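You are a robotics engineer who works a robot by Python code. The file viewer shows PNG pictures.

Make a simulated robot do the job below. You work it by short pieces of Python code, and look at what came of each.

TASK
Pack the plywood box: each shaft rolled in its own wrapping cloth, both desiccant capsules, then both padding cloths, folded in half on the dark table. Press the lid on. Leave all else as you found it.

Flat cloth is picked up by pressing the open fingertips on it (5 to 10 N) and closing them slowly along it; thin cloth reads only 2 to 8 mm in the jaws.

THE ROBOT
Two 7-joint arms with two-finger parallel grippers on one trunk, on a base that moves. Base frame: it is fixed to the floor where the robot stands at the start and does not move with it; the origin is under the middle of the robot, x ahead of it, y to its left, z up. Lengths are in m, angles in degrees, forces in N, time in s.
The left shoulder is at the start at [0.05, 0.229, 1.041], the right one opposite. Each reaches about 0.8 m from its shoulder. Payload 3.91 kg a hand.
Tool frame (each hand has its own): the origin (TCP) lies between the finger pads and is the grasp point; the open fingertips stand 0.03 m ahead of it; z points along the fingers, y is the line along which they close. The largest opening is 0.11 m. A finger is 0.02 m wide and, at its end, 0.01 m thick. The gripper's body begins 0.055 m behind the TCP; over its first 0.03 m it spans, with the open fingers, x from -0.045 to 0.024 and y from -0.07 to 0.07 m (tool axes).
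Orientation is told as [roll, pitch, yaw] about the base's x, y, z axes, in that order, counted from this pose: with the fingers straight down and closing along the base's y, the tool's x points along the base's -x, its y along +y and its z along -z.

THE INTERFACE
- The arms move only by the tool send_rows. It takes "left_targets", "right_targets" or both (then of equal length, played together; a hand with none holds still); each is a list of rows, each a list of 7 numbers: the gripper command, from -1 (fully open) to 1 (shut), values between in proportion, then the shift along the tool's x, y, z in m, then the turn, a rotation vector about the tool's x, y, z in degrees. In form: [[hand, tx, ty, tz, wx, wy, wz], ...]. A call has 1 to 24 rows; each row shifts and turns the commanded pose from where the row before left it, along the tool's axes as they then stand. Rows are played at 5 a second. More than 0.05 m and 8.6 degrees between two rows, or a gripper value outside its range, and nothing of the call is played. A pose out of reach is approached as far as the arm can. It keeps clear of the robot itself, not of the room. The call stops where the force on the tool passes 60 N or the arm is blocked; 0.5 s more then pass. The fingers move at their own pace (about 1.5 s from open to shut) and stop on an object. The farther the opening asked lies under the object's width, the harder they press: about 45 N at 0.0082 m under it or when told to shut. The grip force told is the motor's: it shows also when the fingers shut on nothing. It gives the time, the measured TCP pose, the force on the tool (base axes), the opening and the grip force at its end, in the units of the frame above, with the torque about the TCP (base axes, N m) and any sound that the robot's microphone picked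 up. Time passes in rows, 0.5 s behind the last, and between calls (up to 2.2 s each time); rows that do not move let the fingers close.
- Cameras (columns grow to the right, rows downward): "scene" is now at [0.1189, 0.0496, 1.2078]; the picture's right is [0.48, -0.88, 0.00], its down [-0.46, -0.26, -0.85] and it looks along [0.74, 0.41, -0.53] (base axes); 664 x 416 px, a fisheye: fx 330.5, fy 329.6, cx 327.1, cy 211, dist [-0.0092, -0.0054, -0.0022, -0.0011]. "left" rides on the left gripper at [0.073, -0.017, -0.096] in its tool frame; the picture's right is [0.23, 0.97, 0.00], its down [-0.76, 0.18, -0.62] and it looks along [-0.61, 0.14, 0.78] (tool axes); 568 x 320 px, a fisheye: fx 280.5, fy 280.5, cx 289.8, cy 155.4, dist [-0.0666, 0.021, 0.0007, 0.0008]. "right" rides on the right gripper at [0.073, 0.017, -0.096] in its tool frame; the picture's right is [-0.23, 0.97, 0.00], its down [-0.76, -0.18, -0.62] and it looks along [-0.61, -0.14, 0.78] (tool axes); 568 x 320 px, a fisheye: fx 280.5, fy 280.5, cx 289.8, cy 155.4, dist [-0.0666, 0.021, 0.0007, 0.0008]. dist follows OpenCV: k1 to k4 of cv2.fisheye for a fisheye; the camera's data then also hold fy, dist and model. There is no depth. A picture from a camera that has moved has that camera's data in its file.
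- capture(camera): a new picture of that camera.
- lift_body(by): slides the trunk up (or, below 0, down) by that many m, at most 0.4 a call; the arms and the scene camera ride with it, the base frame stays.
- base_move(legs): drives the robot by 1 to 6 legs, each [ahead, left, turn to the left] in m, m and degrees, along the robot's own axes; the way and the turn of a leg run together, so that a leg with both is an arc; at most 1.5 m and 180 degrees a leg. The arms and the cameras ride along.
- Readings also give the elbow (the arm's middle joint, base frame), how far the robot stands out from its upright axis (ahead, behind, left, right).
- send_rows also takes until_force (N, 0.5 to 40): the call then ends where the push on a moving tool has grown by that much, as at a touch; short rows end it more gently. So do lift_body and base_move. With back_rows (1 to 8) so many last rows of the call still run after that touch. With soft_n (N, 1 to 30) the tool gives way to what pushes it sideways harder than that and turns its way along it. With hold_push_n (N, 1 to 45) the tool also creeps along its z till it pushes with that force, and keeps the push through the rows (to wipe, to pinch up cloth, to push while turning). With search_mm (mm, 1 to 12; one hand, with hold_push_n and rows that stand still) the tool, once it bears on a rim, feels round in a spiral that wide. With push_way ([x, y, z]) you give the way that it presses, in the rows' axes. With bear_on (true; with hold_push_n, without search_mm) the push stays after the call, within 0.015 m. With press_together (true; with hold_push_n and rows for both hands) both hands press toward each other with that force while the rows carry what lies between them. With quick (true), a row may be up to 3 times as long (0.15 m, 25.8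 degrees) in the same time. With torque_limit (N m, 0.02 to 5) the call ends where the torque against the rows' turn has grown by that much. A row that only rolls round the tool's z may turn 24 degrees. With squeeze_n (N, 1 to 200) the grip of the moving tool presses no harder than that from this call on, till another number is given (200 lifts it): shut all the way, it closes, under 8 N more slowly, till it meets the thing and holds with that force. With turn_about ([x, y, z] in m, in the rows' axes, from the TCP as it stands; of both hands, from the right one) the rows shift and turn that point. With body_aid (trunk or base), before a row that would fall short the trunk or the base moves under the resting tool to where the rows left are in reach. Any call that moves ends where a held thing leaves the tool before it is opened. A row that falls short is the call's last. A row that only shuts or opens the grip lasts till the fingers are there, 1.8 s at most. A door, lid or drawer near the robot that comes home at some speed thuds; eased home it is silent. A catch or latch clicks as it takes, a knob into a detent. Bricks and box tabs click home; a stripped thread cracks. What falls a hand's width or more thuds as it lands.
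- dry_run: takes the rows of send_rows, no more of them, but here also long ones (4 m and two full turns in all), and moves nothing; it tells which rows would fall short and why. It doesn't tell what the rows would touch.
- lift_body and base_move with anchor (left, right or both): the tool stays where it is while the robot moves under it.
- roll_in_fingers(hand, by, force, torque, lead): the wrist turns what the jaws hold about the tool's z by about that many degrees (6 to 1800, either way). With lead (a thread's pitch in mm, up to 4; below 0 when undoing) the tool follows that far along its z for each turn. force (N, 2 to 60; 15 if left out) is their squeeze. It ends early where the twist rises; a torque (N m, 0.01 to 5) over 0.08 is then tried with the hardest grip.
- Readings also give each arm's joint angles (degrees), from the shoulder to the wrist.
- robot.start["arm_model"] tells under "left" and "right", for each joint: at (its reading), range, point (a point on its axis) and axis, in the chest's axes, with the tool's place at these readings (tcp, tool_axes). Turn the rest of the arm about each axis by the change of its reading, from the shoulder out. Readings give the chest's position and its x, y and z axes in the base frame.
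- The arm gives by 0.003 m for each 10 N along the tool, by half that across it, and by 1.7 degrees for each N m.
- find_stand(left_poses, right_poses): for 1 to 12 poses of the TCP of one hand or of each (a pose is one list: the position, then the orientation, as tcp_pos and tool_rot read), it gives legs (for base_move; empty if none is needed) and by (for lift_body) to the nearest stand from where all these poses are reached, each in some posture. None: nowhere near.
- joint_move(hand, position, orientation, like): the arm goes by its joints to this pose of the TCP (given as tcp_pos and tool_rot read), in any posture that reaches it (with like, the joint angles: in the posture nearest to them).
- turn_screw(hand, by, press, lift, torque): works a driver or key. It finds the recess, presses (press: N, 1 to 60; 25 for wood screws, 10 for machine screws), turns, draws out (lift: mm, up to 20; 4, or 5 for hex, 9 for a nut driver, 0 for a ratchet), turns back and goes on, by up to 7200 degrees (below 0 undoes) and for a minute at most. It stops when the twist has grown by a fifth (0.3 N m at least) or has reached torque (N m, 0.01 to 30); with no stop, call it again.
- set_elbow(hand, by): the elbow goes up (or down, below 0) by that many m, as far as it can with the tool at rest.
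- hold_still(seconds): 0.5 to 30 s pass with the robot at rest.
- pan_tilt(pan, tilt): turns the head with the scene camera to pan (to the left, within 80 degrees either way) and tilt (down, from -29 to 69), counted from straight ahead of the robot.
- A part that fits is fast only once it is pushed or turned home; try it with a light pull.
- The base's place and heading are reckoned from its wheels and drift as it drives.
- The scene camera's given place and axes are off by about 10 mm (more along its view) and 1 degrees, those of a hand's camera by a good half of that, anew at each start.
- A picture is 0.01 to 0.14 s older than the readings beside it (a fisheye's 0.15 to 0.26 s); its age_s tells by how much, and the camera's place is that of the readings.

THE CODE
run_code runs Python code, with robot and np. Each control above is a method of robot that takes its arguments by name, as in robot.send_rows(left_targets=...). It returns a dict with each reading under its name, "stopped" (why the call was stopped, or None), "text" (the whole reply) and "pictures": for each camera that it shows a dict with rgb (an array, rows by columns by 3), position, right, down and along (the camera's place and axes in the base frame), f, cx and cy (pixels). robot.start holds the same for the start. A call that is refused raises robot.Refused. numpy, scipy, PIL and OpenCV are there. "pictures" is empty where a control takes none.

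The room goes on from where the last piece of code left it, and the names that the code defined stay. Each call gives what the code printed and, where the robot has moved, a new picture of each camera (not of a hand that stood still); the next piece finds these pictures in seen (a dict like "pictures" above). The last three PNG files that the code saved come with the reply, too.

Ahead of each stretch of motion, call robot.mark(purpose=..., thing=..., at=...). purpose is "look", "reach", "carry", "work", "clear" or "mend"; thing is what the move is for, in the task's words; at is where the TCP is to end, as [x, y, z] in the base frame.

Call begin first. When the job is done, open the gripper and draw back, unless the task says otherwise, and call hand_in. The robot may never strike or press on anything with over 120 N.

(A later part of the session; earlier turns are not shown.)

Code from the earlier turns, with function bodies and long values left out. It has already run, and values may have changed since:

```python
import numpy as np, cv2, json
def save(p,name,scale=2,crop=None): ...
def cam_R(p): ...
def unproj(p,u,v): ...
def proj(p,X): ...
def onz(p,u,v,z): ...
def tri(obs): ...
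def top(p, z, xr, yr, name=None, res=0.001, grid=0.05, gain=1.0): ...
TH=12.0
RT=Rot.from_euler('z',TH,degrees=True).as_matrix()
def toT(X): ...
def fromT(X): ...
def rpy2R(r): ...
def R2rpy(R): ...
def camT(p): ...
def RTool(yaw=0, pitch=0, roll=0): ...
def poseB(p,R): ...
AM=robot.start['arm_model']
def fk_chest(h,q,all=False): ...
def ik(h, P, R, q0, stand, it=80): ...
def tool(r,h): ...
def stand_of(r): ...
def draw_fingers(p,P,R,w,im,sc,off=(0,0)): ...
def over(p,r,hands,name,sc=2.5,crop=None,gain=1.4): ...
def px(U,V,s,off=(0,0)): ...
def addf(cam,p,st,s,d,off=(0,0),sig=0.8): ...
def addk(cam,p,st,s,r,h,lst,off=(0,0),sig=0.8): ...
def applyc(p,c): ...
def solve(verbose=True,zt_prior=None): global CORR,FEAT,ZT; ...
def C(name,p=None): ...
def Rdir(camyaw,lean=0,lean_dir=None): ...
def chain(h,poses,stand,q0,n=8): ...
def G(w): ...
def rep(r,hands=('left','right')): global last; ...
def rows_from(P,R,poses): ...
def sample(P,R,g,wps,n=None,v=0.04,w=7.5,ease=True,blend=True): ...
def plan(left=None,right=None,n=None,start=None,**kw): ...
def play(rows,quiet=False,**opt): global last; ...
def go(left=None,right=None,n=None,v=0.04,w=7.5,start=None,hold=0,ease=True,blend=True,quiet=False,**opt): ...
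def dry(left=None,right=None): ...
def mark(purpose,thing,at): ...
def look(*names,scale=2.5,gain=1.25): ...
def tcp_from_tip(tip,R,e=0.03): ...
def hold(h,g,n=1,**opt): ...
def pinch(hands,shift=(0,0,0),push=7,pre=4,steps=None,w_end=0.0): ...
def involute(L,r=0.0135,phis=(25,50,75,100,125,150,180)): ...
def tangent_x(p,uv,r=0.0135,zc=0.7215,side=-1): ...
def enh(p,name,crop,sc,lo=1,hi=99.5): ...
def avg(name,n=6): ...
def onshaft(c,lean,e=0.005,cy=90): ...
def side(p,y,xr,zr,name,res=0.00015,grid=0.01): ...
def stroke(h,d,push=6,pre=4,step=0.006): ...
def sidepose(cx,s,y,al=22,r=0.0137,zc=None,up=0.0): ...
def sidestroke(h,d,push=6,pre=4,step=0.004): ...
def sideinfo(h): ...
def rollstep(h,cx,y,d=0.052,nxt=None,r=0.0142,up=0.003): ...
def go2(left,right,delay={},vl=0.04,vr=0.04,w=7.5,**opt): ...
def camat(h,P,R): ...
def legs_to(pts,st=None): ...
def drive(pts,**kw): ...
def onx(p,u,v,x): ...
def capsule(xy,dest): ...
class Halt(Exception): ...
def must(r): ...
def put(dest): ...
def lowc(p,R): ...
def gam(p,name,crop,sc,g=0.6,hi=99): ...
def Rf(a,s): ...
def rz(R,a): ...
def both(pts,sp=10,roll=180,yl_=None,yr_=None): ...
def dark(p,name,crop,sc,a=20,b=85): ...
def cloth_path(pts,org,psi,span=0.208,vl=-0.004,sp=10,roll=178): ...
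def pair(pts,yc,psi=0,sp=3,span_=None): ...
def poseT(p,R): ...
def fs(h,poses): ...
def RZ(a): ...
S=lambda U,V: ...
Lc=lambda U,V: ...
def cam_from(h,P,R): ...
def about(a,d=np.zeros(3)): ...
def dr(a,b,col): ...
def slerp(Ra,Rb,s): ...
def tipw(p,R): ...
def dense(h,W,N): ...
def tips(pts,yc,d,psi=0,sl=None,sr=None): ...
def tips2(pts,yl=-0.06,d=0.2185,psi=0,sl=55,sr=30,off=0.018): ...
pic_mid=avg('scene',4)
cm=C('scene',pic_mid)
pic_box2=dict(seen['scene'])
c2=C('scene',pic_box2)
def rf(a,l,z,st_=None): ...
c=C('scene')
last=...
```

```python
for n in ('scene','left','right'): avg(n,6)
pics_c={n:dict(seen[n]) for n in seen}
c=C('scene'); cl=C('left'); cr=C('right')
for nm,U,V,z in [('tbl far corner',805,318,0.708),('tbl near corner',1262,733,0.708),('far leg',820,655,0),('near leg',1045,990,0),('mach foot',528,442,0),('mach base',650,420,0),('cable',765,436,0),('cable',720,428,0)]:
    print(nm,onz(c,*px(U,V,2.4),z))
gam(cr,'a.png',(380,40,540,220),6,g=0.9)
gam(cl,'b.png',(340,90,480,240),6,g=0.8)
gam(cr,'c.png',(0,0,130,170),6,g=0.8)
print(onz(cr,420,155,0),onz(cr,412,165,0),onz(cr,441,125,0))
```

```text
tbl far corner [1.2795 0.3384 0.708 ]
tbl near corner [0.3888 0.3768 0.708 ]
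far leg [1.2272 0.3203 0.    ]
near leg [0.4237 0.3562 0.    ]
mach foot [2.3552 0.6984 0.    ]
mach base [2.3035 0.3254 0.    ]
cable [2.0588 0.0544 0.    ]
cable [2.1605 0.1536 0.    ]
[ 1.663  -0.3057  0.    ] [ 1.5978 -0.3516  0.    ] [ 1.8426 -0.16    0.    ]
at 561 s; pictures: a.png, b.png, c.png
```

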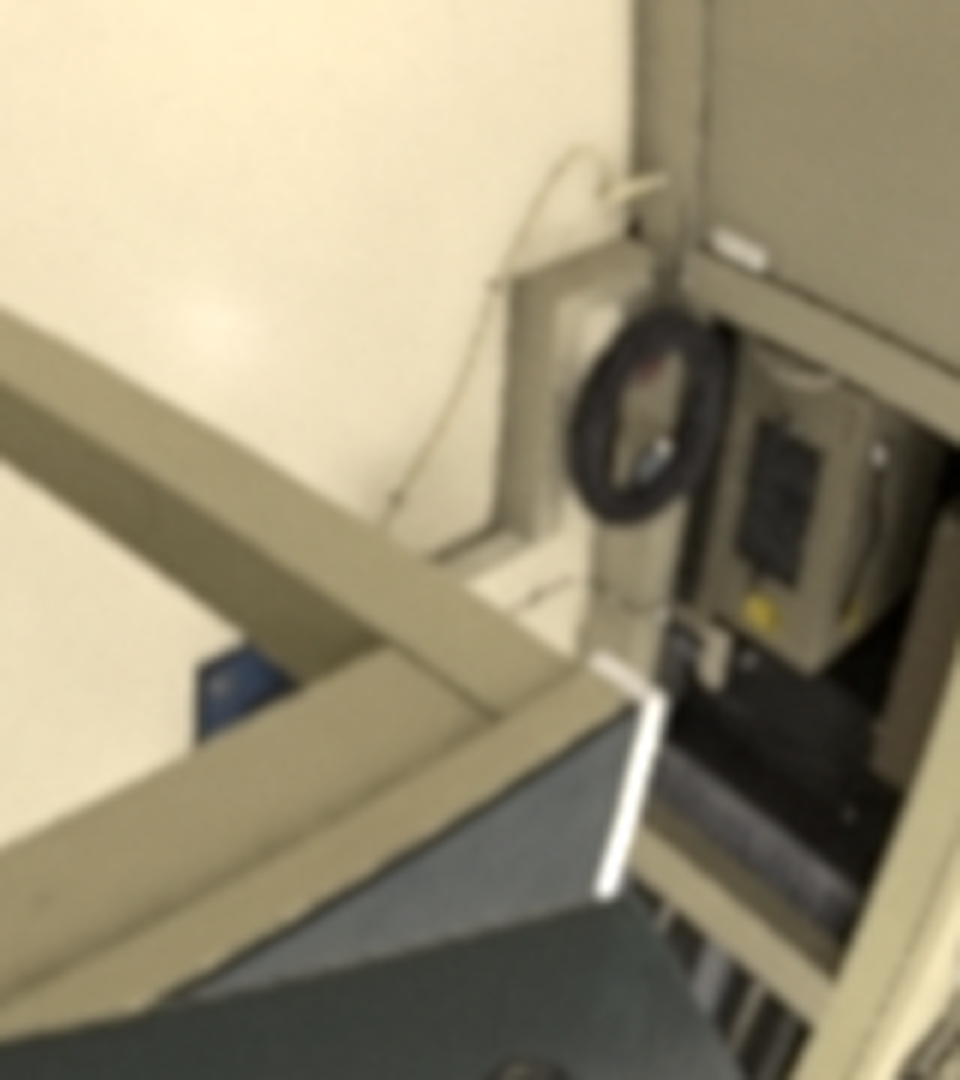

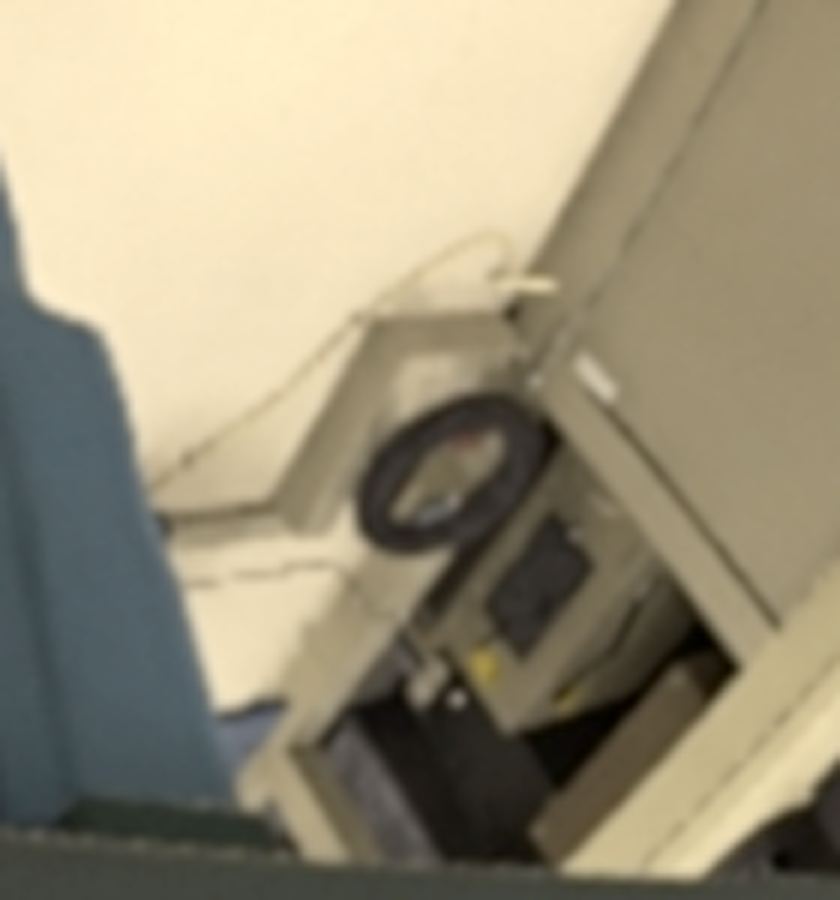

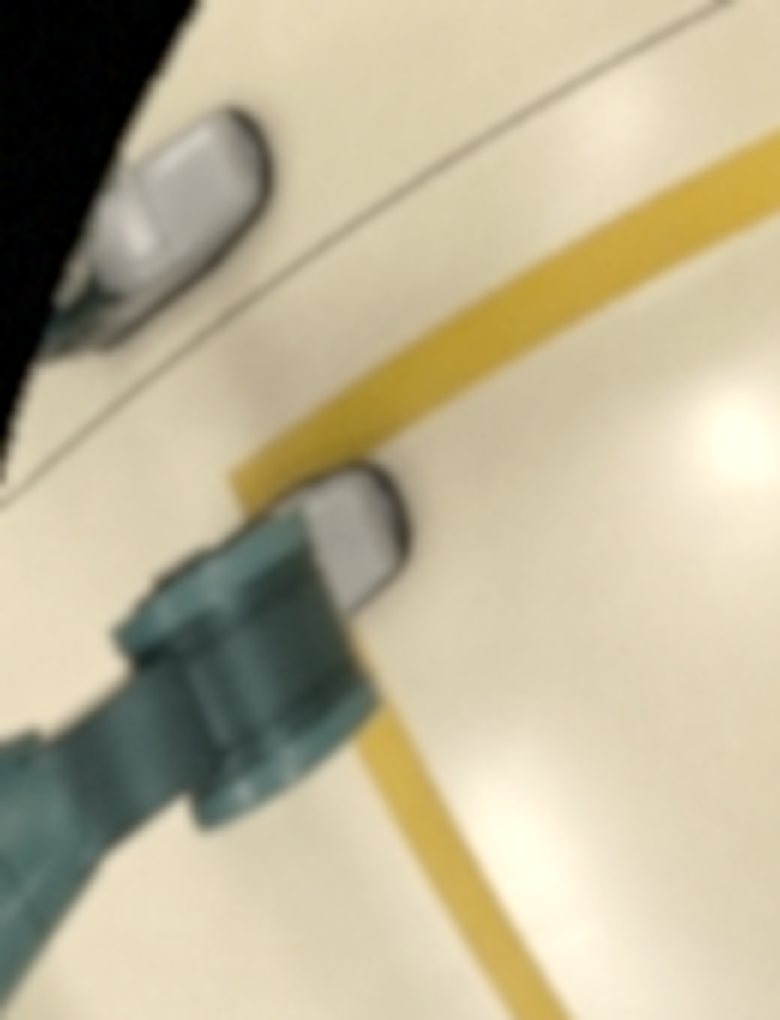

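```python
print([onz(cl,u,v,0) for u,v in [(376.7,210),(386,207.5),(378,220)]])
print([onz(cr,u,v,0) for u,v in [(413.3,150.8),(421,147),(413,163),(429,155)]])
top(cr,0,(1.0,2.6),(-1.2,0.8),'a.png',res=0.002,grid=0.2)
top(cl,0,(1.0,2.6),(-1.2,0.8),'b.png',res=0.002,grid=0.2,gain=1.3)
for lean,ld in ((0,0),(25,180),(40,-120),(60,-110),(40,0)):
    fs('right',[((1.10,-0.836,0.74),Rdir(-90,lean,ld))])
    fs('left',[((1.10,-0.836,0.74),Rdir(-90,lean,ld))])
print([onz(cr,u,v,0.03) for u,v in [(45,28),(38,18),(68,88),(60,77),(57,102)]])
```

```text
[array([ 2.1976, -0.6956,  0.    ]), array([ 2.3041, -0.6913,  0.    ]), array([ 2.3169, -0.8892,  0.    ])]
[array([ 1.6045, -0.2448,  0.    ]), array([ 1.6684, -0.2469,  0.    ]), array([ 1.6056, -0.3397,  0.    ]), array([ 1.746 , -0.3471,  0.    ])]
right none legs: None
by: None
left none legs: None
by: None
right none legs: None
by: None
left none legs: None
by: None
right none legs: None
by: None
left none legs: None
by: None
right none legs: None
by: None
left none legs: None
by: None
right none legs: None
by: None
left none legs: None
by: None
[array([0.2042, 1.0134, 0.03  ]), array([0.1905, 1.066 , 0.03  ]), array([0.1932, 0.7594, 0.03  ]), array([0.1818, 0.8143, 0.03  ]), array([0.1174, 0.7392, 0.03  ])]
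at 561 s; pictures: scene, a.png, b.png
```

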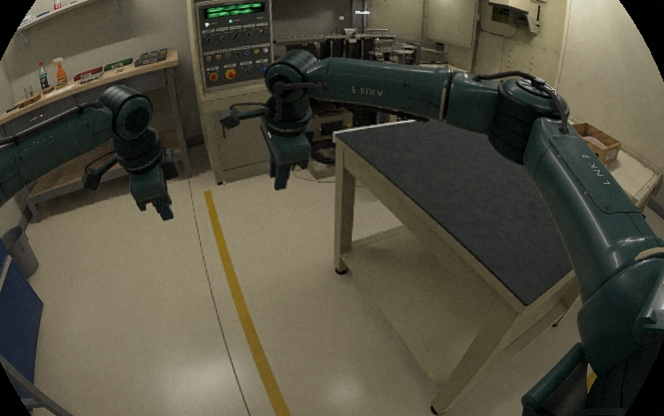

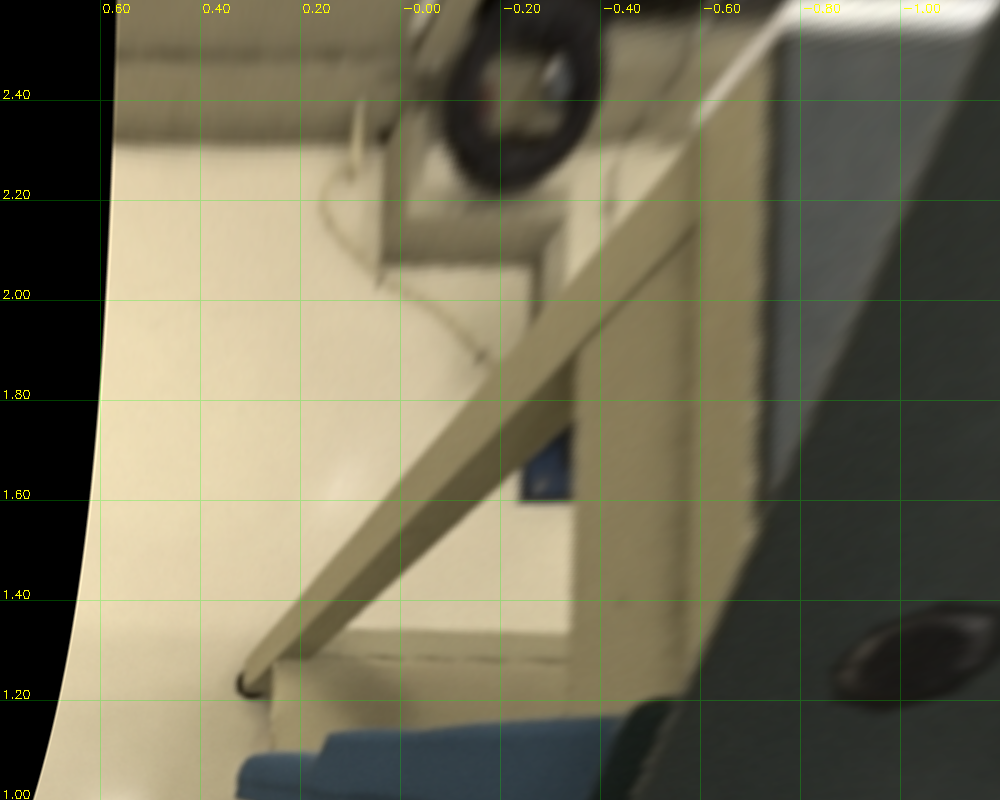

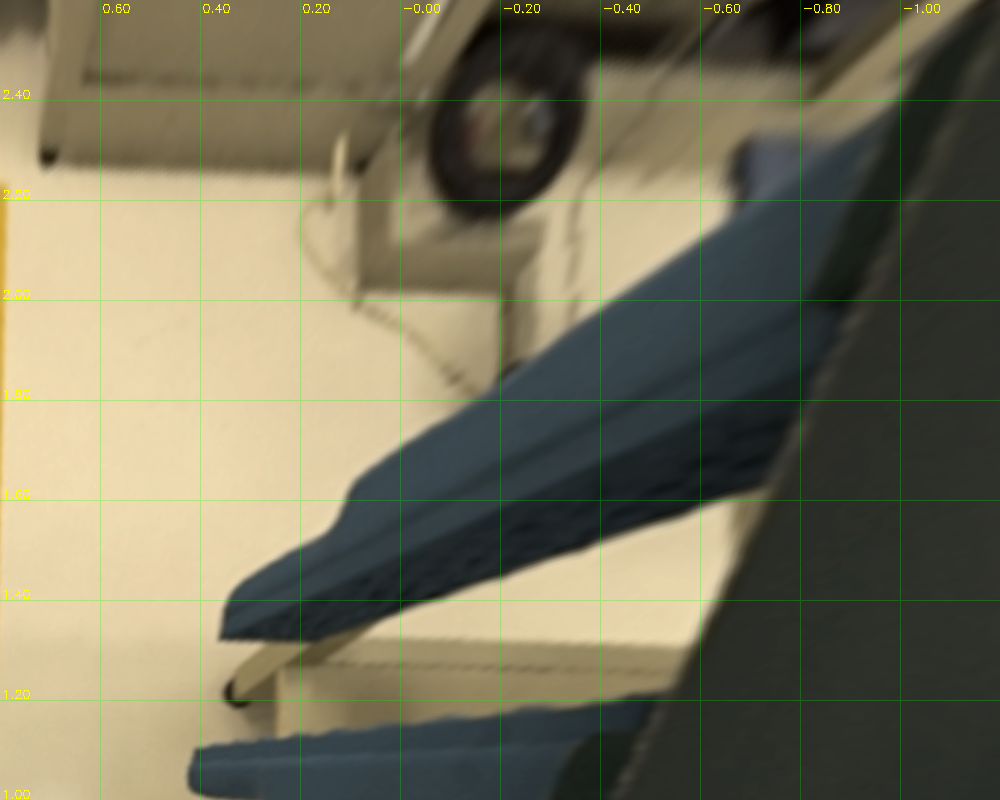

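```python
gam(cl,'a.png',(0,0,110,140),7,g=0.6)
gam(cr,'b.png',(0,0,110,180),7,g=0.6)
print(stand_of(last))
print(robot.start.keys())
print({k:v for k,v in robot.start.items() if k not in('pictures','text','arm_model')})
print(robot.start['text'][900:])
```

```text
(np.float64(0.13696270614941444), np.float64(0.920437622614498), -1.1999999999999993, np.float64(1.0373999999999999))
dict_keys(['stopped', 'text', 'clock', 'left_tcp_pos', 'left_tool_rot', 'left_wrist_force', 'left_torque', 'left_gripper_width', 'left_gripper_force', 'left_joint angles', 'left_elbow', 'right_tcp_pos', 'right_tool_rot', 'right_wrist_force', 'right_torque', 'right_gripper_width', 'right_gripper_force', 'right_joint angles', 'right_elbow', 'trunk travel left (down, up)', 'robot x, y, heading', 'stands out', 'chest position', 'chest axes', 'head pan, tilt', 'pictures', 'arm_model'])
{'stopped': None, 'clock': 0.0, 'left_tcp_pos': [0.3597, 0.4109, 0.8772], 'left_tool_rot': [0.5, -0.1, -0.1], 'left_wrist_force': [0.0, 0.0, 0.0], 'left_torque': [0.0, 0.0, 0.0], 'left_gripper_width': 0.1099, 'left_gripper_force': 0.2, 'left_joint angles': [44.6, 84.5, -37.0, 115.6, 89.3, -98.8, 29.0], 'left_elbow': [0.0908, 0.536, 1.0228], 'right_tcp_pos': [0.416, 0.0138, 0.8812], 'right_tool_rot': [-0.4, -0.1, 0.0], 'right_wrist_force': [0.0, 0.0, 0.0], 'right_torque': [0.0, 0.0, 0.0], 'right_gripper_width': 0.1099, 'right_gripper_force': 0.0, 'right_joint angles': [88.5, 12.6, -82.8, 95.2, -91.0, 97.4, -97.6], 'right_elbow': [0.3569, -0.277, 1.0352], 'trunk travel left (down, up)': [-0.261, 0.242], 'robot x, y, heading': [0.0, 0.003, 0.1], 'stands out': [0.46, 0.3, 0.6, 0.33], 'chest position': [-0.0, 0.0, 1.0412], 'chest axes': [[1.0, 0.0, 0.0], [0.0, 1.0, 0.0], [0.0, 0.0, 1.0]], 'head pan, tilt': [29.0, 32.1]}
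at 561 s; pictures: a.png, b.png
```

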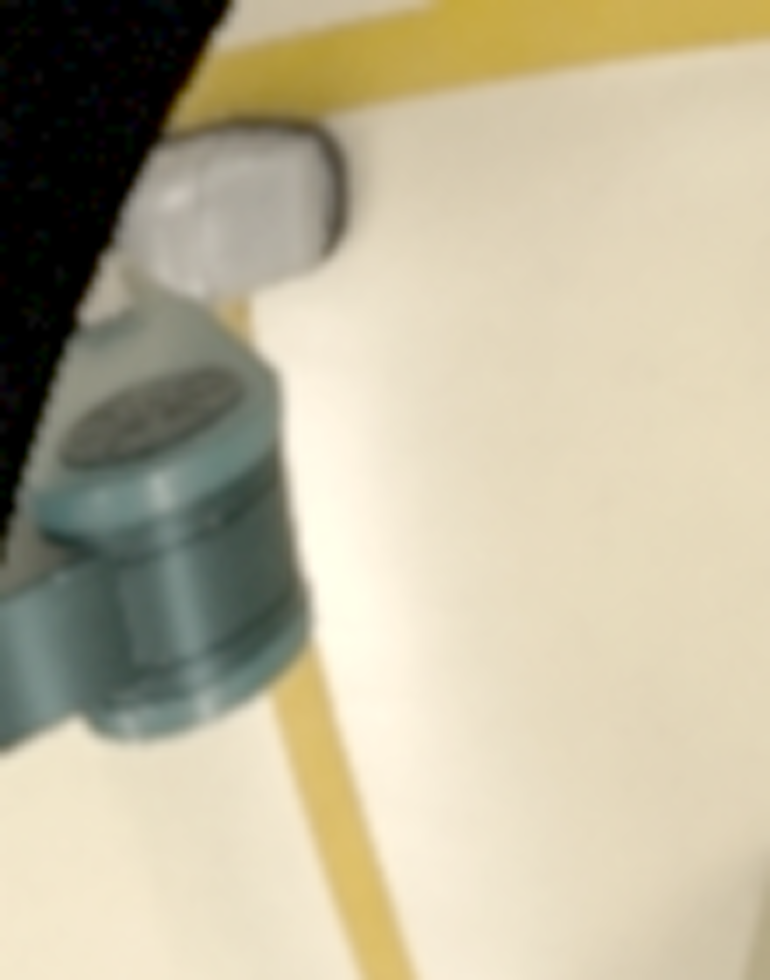

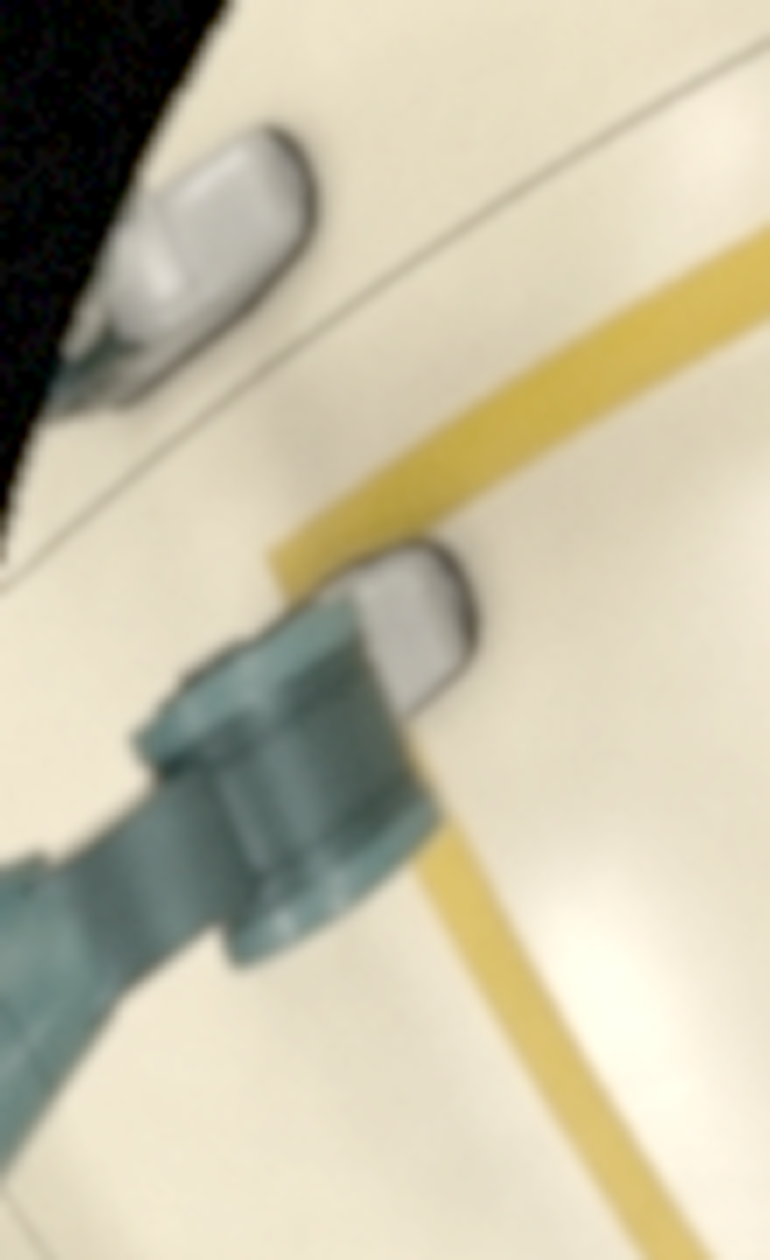

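```python
s=stand_of(last); o=np.array([s[0],s[1],0]); Rs=RZ(s[2])
for a,b in [((155,430),(245,670)),((200,665),(335,885)),((345,190),(478,620))]:
    X,e=tri([(cl,*px(*a,7)),(cr,*px(*b,7))]); print(Rs.T@(X-o),e)
for U,V in [(345,190),(250,120),(290,275)]: print('L',Rs.T@(onz(cl,*px(U,V,7),0.01)-o))
for U,V in [(310,175),(125,405),(265,128),(430,540),(410,715),(190,670)]: print('R',Rs.T@(onz(cr,*px(U,V,7),0.01)-o))
# probe find_stand's room model on the dark table's middle
for p in [(0.83,-0.05,0.74),(0.83,-0.15,0.74),(0.83,-0.25,0.74),(0.83,-0.35,0.74),(0.83,-0.45,0.74),(0.83,-0.6,0.74),(0.83,-0.83,0.80),(0.9,-0.83,0.80),(1.0,-0.83,0.80)]:
    print(p)
    fs('right',[(p,Rdir(90))]); fs('right',[(p,Rf(45,0))])
```

```text
[ 0.1464 -0.1082  0.3822] [array([ 2.2, -1.2]), array([-1.9,  1.6])]
[ 0.1514 -0.1935  0.3994] [array([ 1.8, -1.1]), array([-1.6,  1.5])]
[-0.065  -0.1708 -0.1742] [array([ 1.5, -0.7]), array([-1.2,  1.1])]
L [ 0.03   -0.1287  0.01  ]
L [-0.0285 -0.0789  0.01  ]
L [-0.0145 -0.1697  0.01  ]
R [0.0544 0.1135 0.01  ]
R [-0.1207  0.0734  0.01  ]
R [0.0368 0.1541 0.01  ]
R [ 0.0403 -0.1064  0.01  ]
R [-0.0229 -0.1847  0.01  ]
R [-0.1568 -0.0823  0.01  ]
(0.83, -0.05, 0.74)
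right [(np.float64(0.732), np.float64(0.683), -1)] by -0.1 | legs: [[0.6, -0.225, 0.0]]
by: -0.1
right [(np.float64(0.582), np.float64(0.686), -1)] by -0.1 | legs: [[0.45, -0.225, 0.0]]
by: -0.1
(0.83, -0.15, 0.74)
right [(np.float64(0.043), np.float64(0.022), -1), (np.float64(0.043), np.float64(0.022), 59)] by -0.1 | legs: [[-0.075, -0.9, 0.0], [0.0, 0.0, 60.0]]
by: -0.1
right [(np.float64(0.045), np.float64(0.097), -1), (np.float64(0.045), np.float64(0.097), 29)] by -0.1 | legs: [[-0.075, -0.825, 0.0], [0.0, 0.0, 30.0]]
by: -0.1
(0.83, -0.25, 0.74)
right [(np.float64(0.04), np.float64(-0.128), -1), (np.float64(0.04), np.float64(-0.128), 59)] by -0.1 | legs: [[-0.075, -1.05, 0.0], [0.0, 0.0, 60.0]]
by: -0.1
right [(np.float64(0.043), np.float64(0.022), -1), (np.float64(0.043), np.float64(0.022), 59)] by -0.1 | legs: [[-0.075, -0.9, 0.0], [0.0, 0.0, 60.0]]
by: -0.1
(0.83, -0.35, 0.74)
right [(np.float64(0.038), np.float64(-0.203), -1), (np.float64(0.038), np.float64(-0.203), 59)] by -0.1 | legs: [[-0.075, -1.125, 0.0], [0.0, 0.0, 60.0]]
by: -0.1
right [(np.float64(0.042), np.float64(-0.053), -1), (np.float64(0.042), np.float64(-0.053), 59)] by -0.1 | legs: [[-0.075, -0.975, 0.0], [0.0, 0.0, 60.0]]
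by: -0.1
(0.83, -0.45, 0.74)
right [(np.float64(0.037), np.float64(-0.278), -1), (np.float64(0.037), np.float64(-0.278), 59)] by -0.1 | legs: [[-0.075, -1.2, 0.0], [0.0, 0.0, 60.0]]
by: -0.1
right [(np.float64(0.038), np.float64(-0.203), -1), (np.float64(0.038), np.float64(-0.203), 59)] by -0.1 | legs: [[-0.075, -1.125, 0.0], [0.0, 0.0, 60.0]]
by: -0.1
(0.83, -0.6, 0.74)
right none legs: None
by: None
right [(np.float64(0.037), np.float64(-0.278), -1), (np.float64(0.037), np.float64(-0.278), 59)] by -0.1 | legs: [[-0.075, -1.2, 0.0], [0.0, 0.0, 60.0]]
by: -0.1
(0.83, -0.83, 0.8)
right none legs: None
by: None
right none legs: None
by: None
(0.9, -0.83, 0.8)
right none legs: None
by: None
right none legs: None
by: None
(1.0, -0.83, 0.8)
right none legs: None
by: None
right none legs: None
by: None
at 561 s; pictures: scene
```

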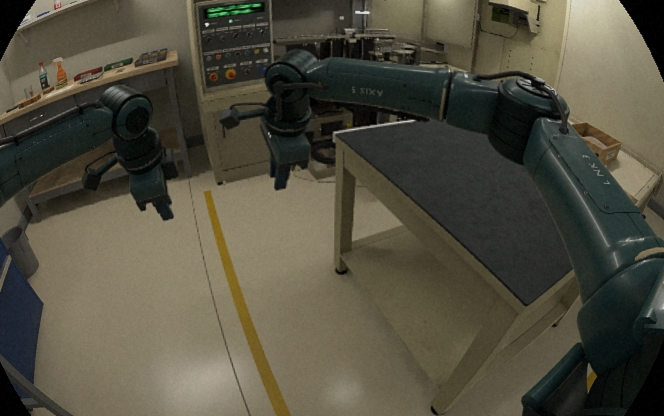

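```python
print({k:(np.round(np.array(v),3).tolist()) for k,v in AM['right'].items()})
c2=C('scene',pic_box2); cm=C('scene',pic_mid)
gam(c2,'a.png',(120,330,640,416),3,g=0.8)
gam(cm,'b.png',(40,310,660,416),2.6,g=0.8)
for U,V in [(700,902),(900,910),(1100,902),(1300,868)]:
    print([onz(c2,*px(U,V,2.4),z) for z in (0.70,0.71)])
q=last['right_joint angles']
for j4 in (0,3,6,10,15,20,25,30):
    p,r,pts,ax=fk_chest('right',[80,80,-90,j4,0,0,0],True); print(j4,np.linalg.norm(pts[5]-pts[1]).round(4),np.linalg.norm(p-pts[5]).round(4))
```

```text
Traceback (most recent call last):
  File "code178", line 1, in <module>
    print({k:(np.round(np.array(v),3).tolist()) for k,v in AM['right'].items()})
              ~~~~~~~~^^^^^^^^^^^^^^^
numpy._core._exceptions._UFuncOutputCastingError: Cannot cast ufunc 'multiply' output from dtype('float64') to dtype('bool') with casting rule 'same_kind'
at 561 s; pictures: none, as the robot has not moved
```

```python
print(AM['right'])
c2=C('scene',pic_box2); cm=C('scene',pic_mid)
gam(c2,'a.png',(120,330,640,416),3,g=0.8)
gam(cm,'b.png',(40,310,660,416),2.6,g=0.8)
for U,V in [(700,902),(900,910),(1100,902),(1300,868)]:
    print([onz(c2,*px(U,V,2.4),z) for z in (0.70,0.71)])
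for j4 in (0,3,6,10,15,20,25,30):
    p,r,pts,ax=fk_chest('right',[80,80,-90,j4,0,0,0],True); print(j4,np.linalg.norm(pts[5]-pts[1]).round(4),np.linalg.norm(p-pts[5]).round(4))
```

```text
{'at': [88.46, 12.63, -82.84, 95.25, -91.03, 97.35, -97.57], 'range': [[-66.0, 170.0], [-23.0, 147.0], [-147.0, 147.0], [2.0, 144.0], [-164.0, 164.0], [-115.0, 115.0], [-172.0, 172.0]], 'point': [[0.05, -0.1646, 0.0], [0.05, -0.229, 0.0], [0.1407, -0.2493, -0.0024], [0.3568, -0.2774, -0.0058], [0.3891, -0.1855, 0.0055], [0.4157, 0.0152, 0.0301], [0.4158, 0.0148, -0.0249]], 'axis': [[0.0, -1.0, 0.0], [-0.0269, 0.0, -0.9996], [0.9754, -0.2187, -0.0262], [-0.0006, -0.1216, 0.9926], [0.1302, 0.9841, 0.1206], [-0.9913, 0.1314, -0.0026], [0.0016, -0.0077, -1.0]], 'slides': [False, False, False, False, False, False, False], 'tcp': [0.416, 0.0138, -0.1599], 'tool_axes': [[-1.0, -0.0004, -0.0016], [-0.0004, 1.0, -0.0077], [0.0016, -0.0077, -1.0]]}
[array([ 0.3766, -0.6934,  0.7   ]), array([ 0.3724, -0.6947,  0.71  ])]
[array([ 0.3734, -0.8197,  0.7   ]), array([ 0.3692, -0.8183,  0.71  ])]
[array([ 0.3692, -0.9536,  0.7   ]), array([ 0.3651, -0.9494,  0.71  ])]
[array([ 0.3702, -1.1193,  0.7   ]), array([ 0.366 , -1.1116,  0.71  ])]
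0 0.61 0.19
3 0.6108 0.19
6 0.6112 0.19
10 0.6111 0.19
15 0.61 0.19
20 0.6076 0.19
25 0.6042 0.19
30 0.5995 0.19
at 561 s; pictures: a.png, b.png
```

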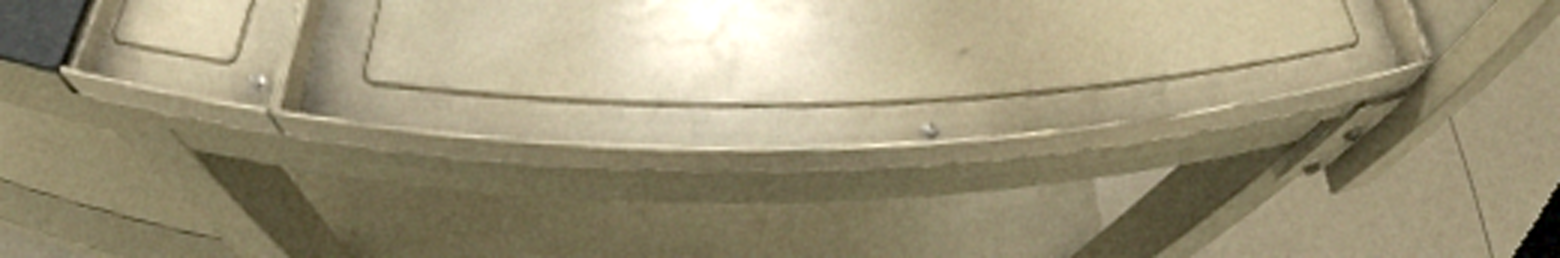

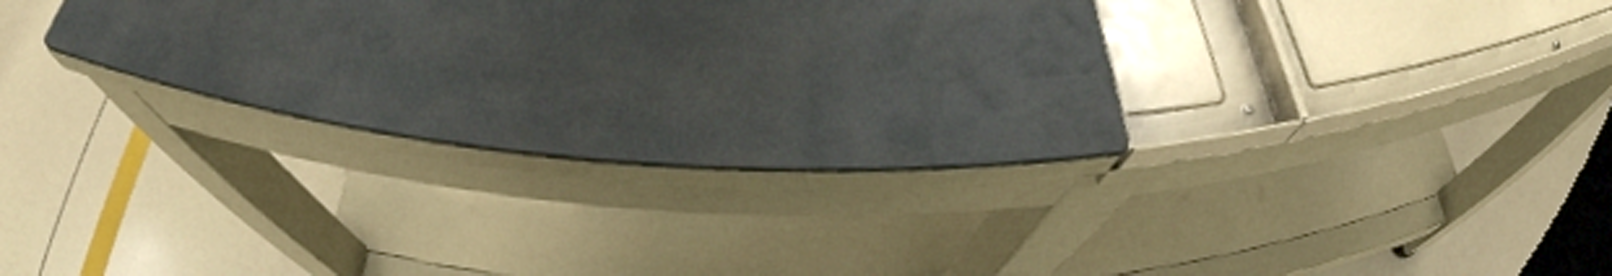

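```python
seenids=set()
def scan(k,v,d=0):
    if isinstance(v,dict):
        if 'stands out' in v and id(v) not in seenids:
            seenids.add(id(v)); print(k,v['clock'],v['stands out'],v['chest position'][2])
        elif d<2:
            for kk,vv_ in list(v.items())[:50]: scan(f'{k}.{kk}',vv_,d+1)
    elif isinstance(v,(list,tuple)) and d<2:
        for i,x in enumerate(v[:200]): scan(f'{k}[{i}]',x,d+1)
for k,v in list(globals().items()):
    if not k.startswith('__'): scan(k,v)
# probe the planner's clearance at the table's left edge, for several headings
for y in (-0.06,-0.08,-0.10,-0.12,-0.14):
    fs('right',[((0.83,y,0.74),Rdir(90))])
for y in (-0.15,-0.2,-0.25,-0.3,-0.35):
    fs('right',[((1.0,y,0.74),Rdir(0,50,-90))])
```

```text
last 561.5 [0.66, 0.3, 0.33, 0.45] 1.0374
st5 16.1 [0.46, 0.3, 0.6, 0.33] 1.0411
st6 22.2 [0.74, 0.3, 0.6, 0.49] 1.0415
st_box 107.8 [0.51, 0.3, 0.6, 0.3] 1.0433
right [(np.float64(0.732), np.float64(0.683), -1)] by -0.1 | legs: [[0.6, -0.225, 0.0]]
by: -0.1
right [(np.float64(0.732), np.float64(0.683), -1)] by -0.1 | legs: [[0.6, -0.225, 0.0]]
by: -0.1
right [(np.float64(0.732), np.float64(0.683), -1)] by -0.1 | legs: [[0.6, -0.225, 0.0]]
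by: -0.1
right [(np.float64(0.732), np.float64(0.683), -1)] by -0.1 | legs: [[0.6, -0.225, 0.0]]
by: -0.1
right [(np.float64(0.043), np.float64(0.022), -1), (np.float64(0.043), np.float64(0.022), 59)] by -0.1 | legs: [[-0.075, -0.9, 0.0], [0.0, 0.0, 60.0]]
by: -0.1
right [(np.float64(0.807), np.float64(0.681), -1)] by -0.1 | legs: [[0.675, -0.225, 0.0]]
by: -0.1
right [(np.float64(0.882), np.float64(0.68), -1)] by -0.1 | legs: [[0.75, -0.225, 0.0]]
by: -0.1
right [(np.float64(0.882), np.float64(0.68), -1)] by -0.1 | legs: [[0.75, -0.225, 0.0]]
by: -0.1
right none legs: None
by: None
right none legs: None
by: None
at 561 s; pictures: scene
```

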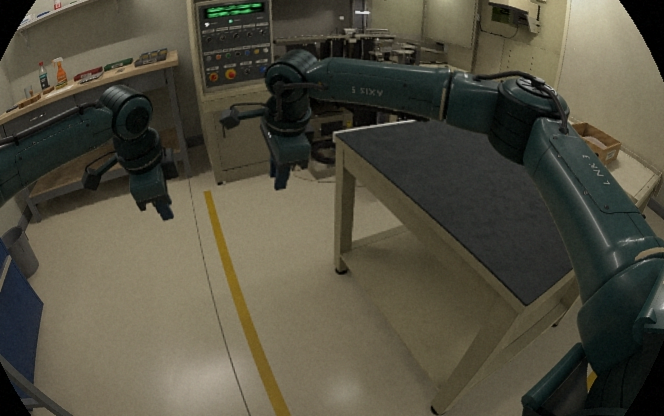

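```python
mark('reach','lid (back to the front of the bench)',(0.55,-0.60,0.90))
last=drive([(-0.07,0.66,0),(-0.09,-0.05,15),(-0.07,-0.76,35)])
look('scene')
```

```text
left P [ 0.4288 -0.4074  0.8999] z [ 0.31  0.15 -0.94] x [-0.54  0.84 -0.04] F [ 0.1 -0.2 -0.1] w 0.0194 gf 0.1 q [101, 9, -102, 62, 91, -72, -37] el [ 0.08 -0.37  1.09]
right P [ 0.5438 -0.5805  0.8997] z [ 0.25  0.23 -0.94] x [-0.57  0.82  0.05] F [-0.5 -0.2 -0.4] w 0.0197 gf 0.0 q [99, 33, -98, 76, -93, 73, -45] el [ 0.41 -0.91  1.08]
stand [-0.066 -0.781 34.6    1.037] [0.66, 0.3, 0.33, 0.45]
at 576 s; pictures: scene, right, left, scene.png
```

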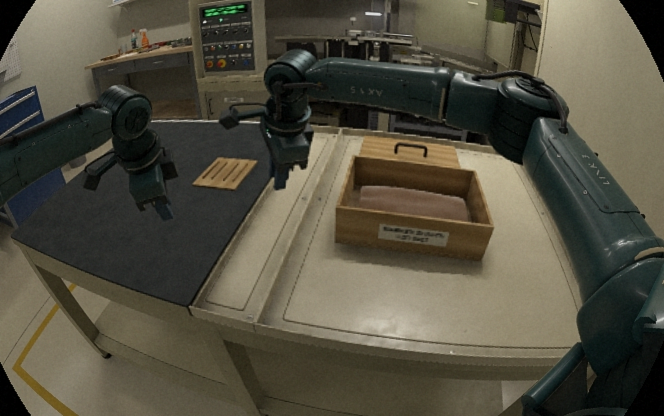

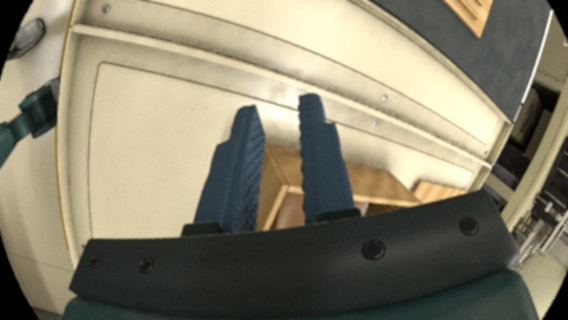

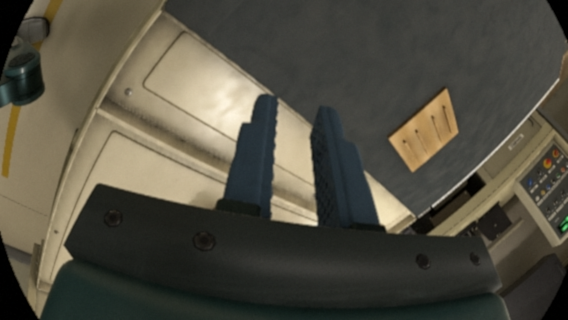

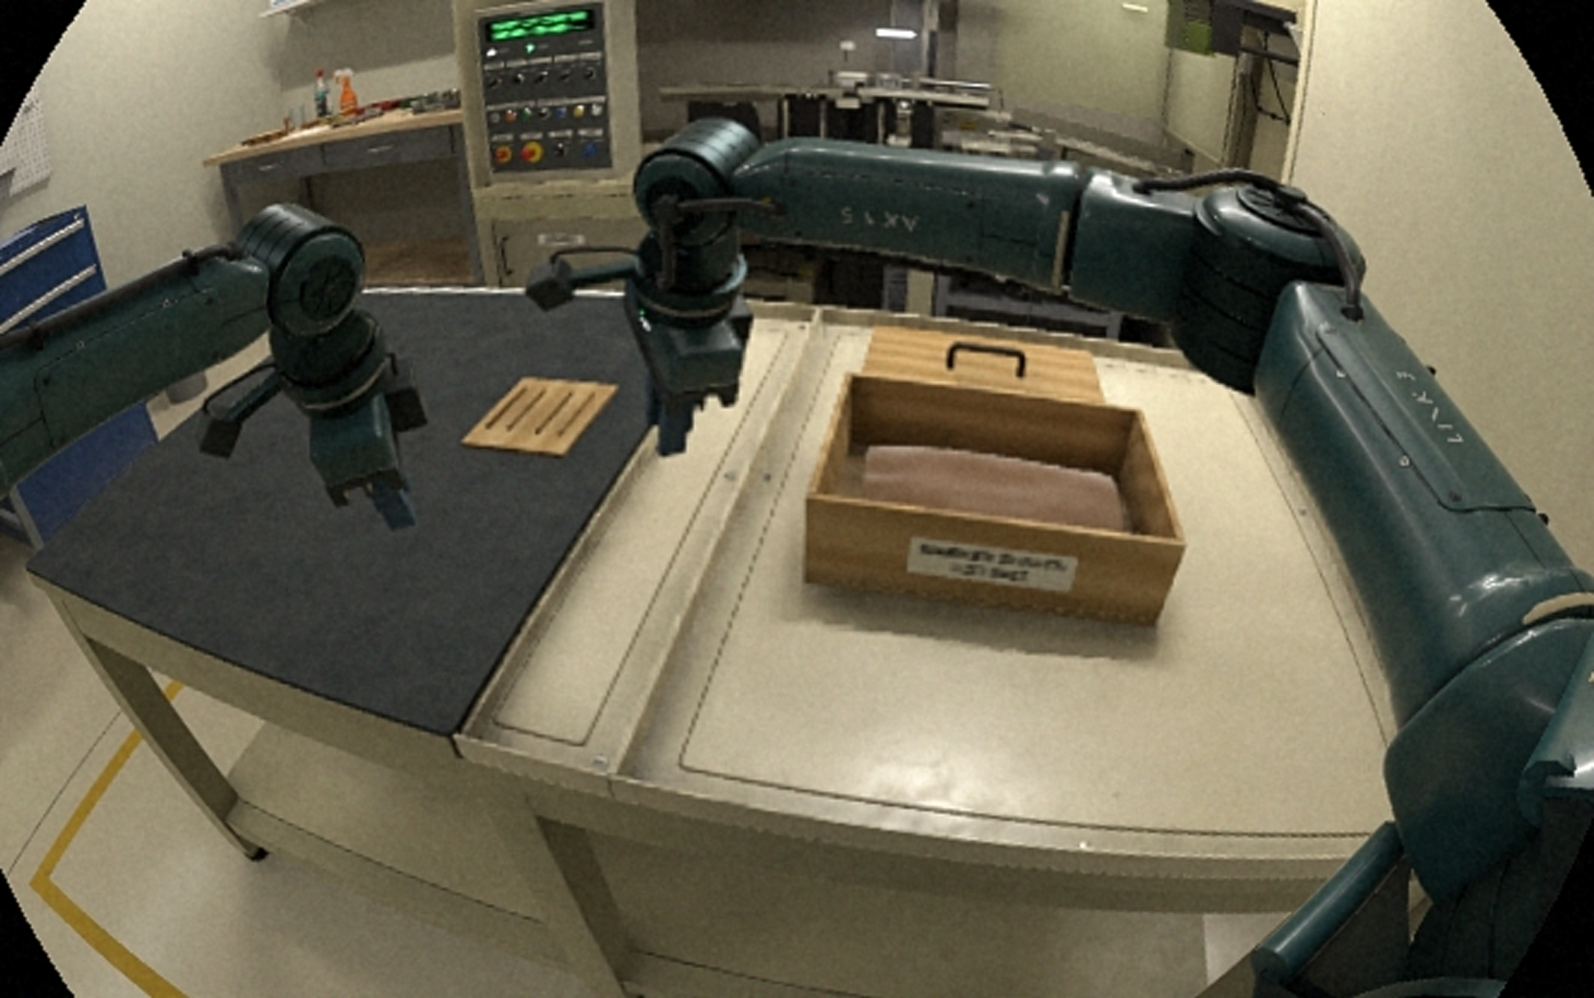

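```python
for n in ('scene','left','right'): avg(n,8)
pics_d={n:dict(seen[n]) for n in seen}; st_d=last
c=C('scene'); cl=C('left'); cr=C('right')
for U,V in [(806,492),(1187,544),(1141,409),(848,373)]: print('rim',onz(c,*px(U,V,2.4),0.778))
for U,V in [(950,368),(1021,376),(874,326),(1092,351)]: print('lid',onz(c,*px(U,V,2.4),0.70))
for U,V in [(455,736),(610,776),(800,812),(1000,840),(1200,853),(1340,856)]: print('edge',onz(c,*px(U,V,2.4),0.703))
for u,v in [(59,110),(57,160),(63,215),(72,33)]: print('edge R',onz(cr,u,v,0.703))
print('foot',onz(c,*px(255,855,2.4),0.005))
for U,V in [(238,800),(540,925),(635,952),(800,988)]: print('seam',[onz(c,*px(U,V,2.4),z) for z in (0.12,0.16)])
top(c,0.778,(0.6,0.95),(-1.05,-0.6),'a.png',res=0.0005,grid=0.05)
gam(c,'b.png',(340,125,480,180),9,g=0.9)
for p in [(1.0,-0.83,0.73),(1.03,-0.83,0.73),(1.05,-0.83,0.73),(1.07,-0.83,0.73),(1.09,-0.83,0.73)]:
    fs('right',[(p,Rf(50,0))])
```

```text
rim [ 0.6327 -0.6691  0.778 ]
rim [ 0.6103 -1.0138  0.778 ]
rim [ 0.8614 -1.0233  0.778 ]
rim [ 0.8757 -0.6823  0.778 ]
lid [ 1.0783 -0.8099  0.7   ]
lid [ 1.0759 -0.9113  0.7   ]
lid [ 1.207  -0.6937  0.7   ]
lid [ 1.1966 -1.0373  0.7   ]
edge [ 0.3661 -0.4333  0.703 ]
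edge [ 0.3608 -0.5672  0.703 ]
edge [ 0.3565 -0.7069  0.703 ]
edge [ 0.3497 -0.8467  0.703 ]
edge [ 0.3435 -0.9978  0.703 ]
edge [ 0.3354 -1.1234  0.703 ]
edge R [ 0.356  -0.6657  0.703 ]
edge R [ 0.3498 -0.7337  0.703 ]
edge R [ 0.3459 -0.8273  0.703 ]
edge R [ 0.3643 -0.5767  0.703 ]
foot [0.4205 0.3038 0.005 ]
seam [array([0.4704, 0.3046, 0.12  ]), array([0.4551, 0.2649, 0.16  ])]
seam [array([ 0.4405, -0.3272,  0.12  ]), array([ 0.4263, -0.343 ,  0.16  ])]
seam [array([ 0.4349, -0.4727,  0.12  ]), array([ 0.4209, -0.4831,  0.16  ])]
seam [array([ 0.4254, -0.7041,  0.12  ]), array([ 0.4118, -0.7057,  0.16  ])]
right none legs: None
by: None
right none legs: None
by: None
right none legs: None
by: None
right none legs: None
by: None
right none legs: None
by: None
at 576 s; pictures: scene, a.png, b.png
```

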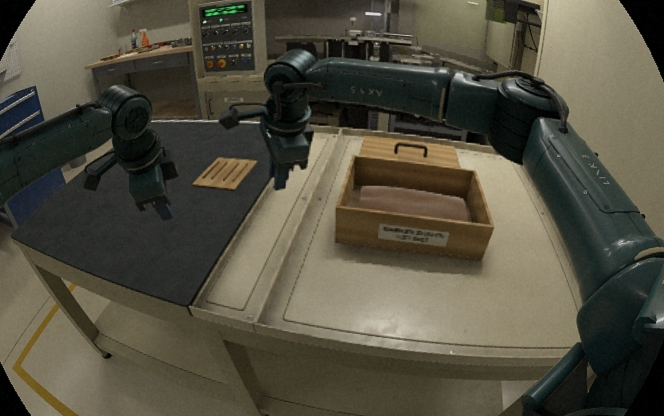

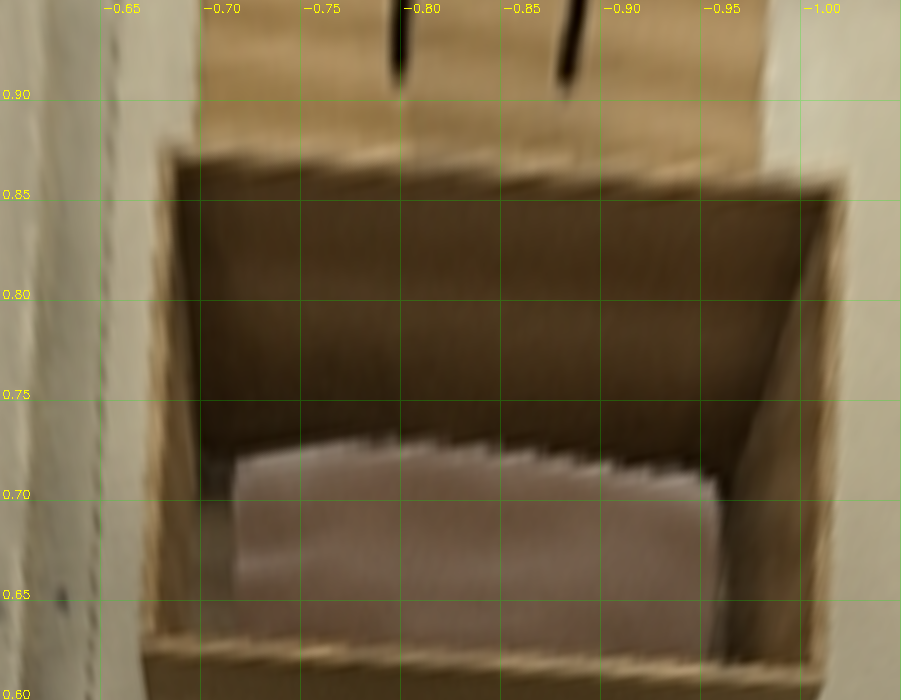

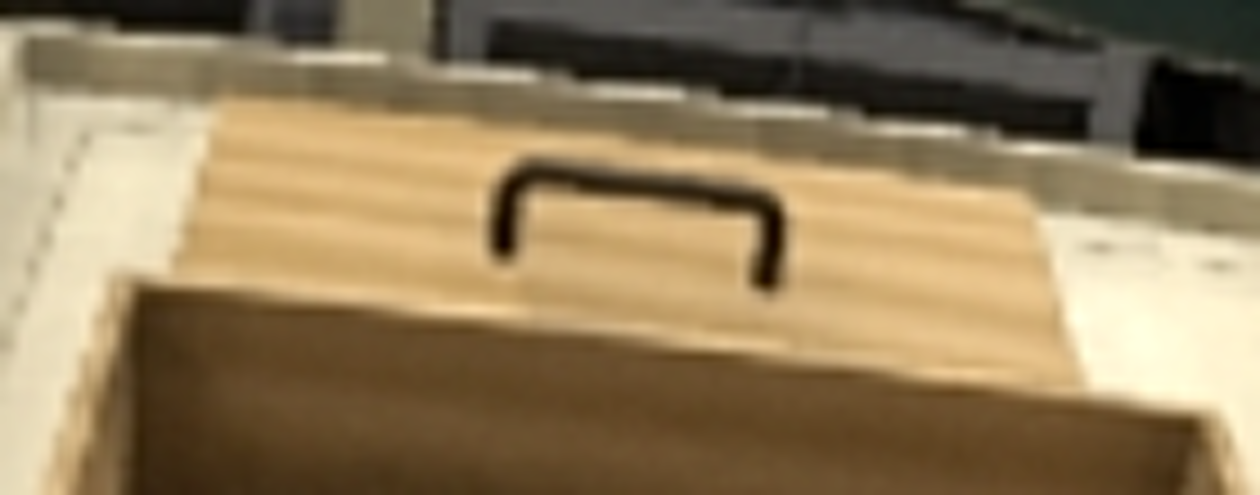

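```python
print(TH,RT)
res=set()
import io,contextlib
def fs2(h,poses):
    r=robot.find_stand(**{h+'_poses':[poseT(p,R) for p,R in poses]}); legs=r.get('legs')
    if legs is None: return None
    x,y,hd=stand_of(last)[:3]
    for a,l,t in legs:
        d=np.radians(t); m=np.radians(hd)+d/2; s=np.sinc(d/2/np.pi)
        x+=s*(a*np.cos(m)-l*np.sin(m)); y+=s*(a*np.sin(m)+l*np.cos(m)); hd+=t
    return (round(float(x),3),round(float(y),3),round(float(hd)),r.get('by'))
for y in (-0.6,-0.72,-0.84,-0.96):
    for x in (0.92,0.95,0.97,0.99,1.01):
        s=fs2('right',[((x,y,0.80),Rf(55,0))])
        print(x,y,s,None if s is None else round(0.3497+(s[1]+0.8467)*0.042-s[0],3))
        if s is None: break
```

```text
12.0 [[ 0.9781 -0.2079  0.    ]
 [ 0.2079  0.9781  0.    ]
 [ 0.      0.      1.    ]]
0.92 -0.6 (0.034, -0.53, 65, -0.1) 0.329
0.95 -0.6 (0.034, -0.53, 65, -0.1) 0.329
0.97 -0.6 (0.034, -0.53, 65, -0.1) 0.329
0.99 -0.6 (0.034, -0.53, 65, -0.1) 0.329
1.01 -0.6 None None
0.92 -0.72 (0.038, -0.801, 65, -0.1) 0.314
0.95 -0.72 (0.038, -0.801, 65, -0.1) 0.314
0.97 -0.72 (0.038, -0.801, 65, -0.1) 0.314
0.99 -0.72 (0.038, -0.801, 95, -0.1) 0.314
1.01 -0.72 None None
0.92 -0.84 (0.038, -0.801, 65, -0.1) 0.314
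0.95 -0.84 (0.038, -0.801, 65, -0.1) 0.314
0.97 -0.84 (0.038, -0.801, 65, -0.1) 0.314
0.99 -0.84 (0.038, -0.801, 65, -0.1) 0.314
1.01 -0.84 None None
0.92 -0.96 (0.038, -0.801, 65, -0.1) 0.314
0.95 -0.96 (0.038, -0.801, 65, -0.1) 0.314
0.97 -0.96 (0.038, -0.801, 65, -0.1) 0.314
0.99 -0.96 (0.038, -0.801, 65, -0.1) 0.314
1.01 -0.96 (0.592, -1.603, 125, -0.1) -0.274
at 576 s; pictures: scene
```

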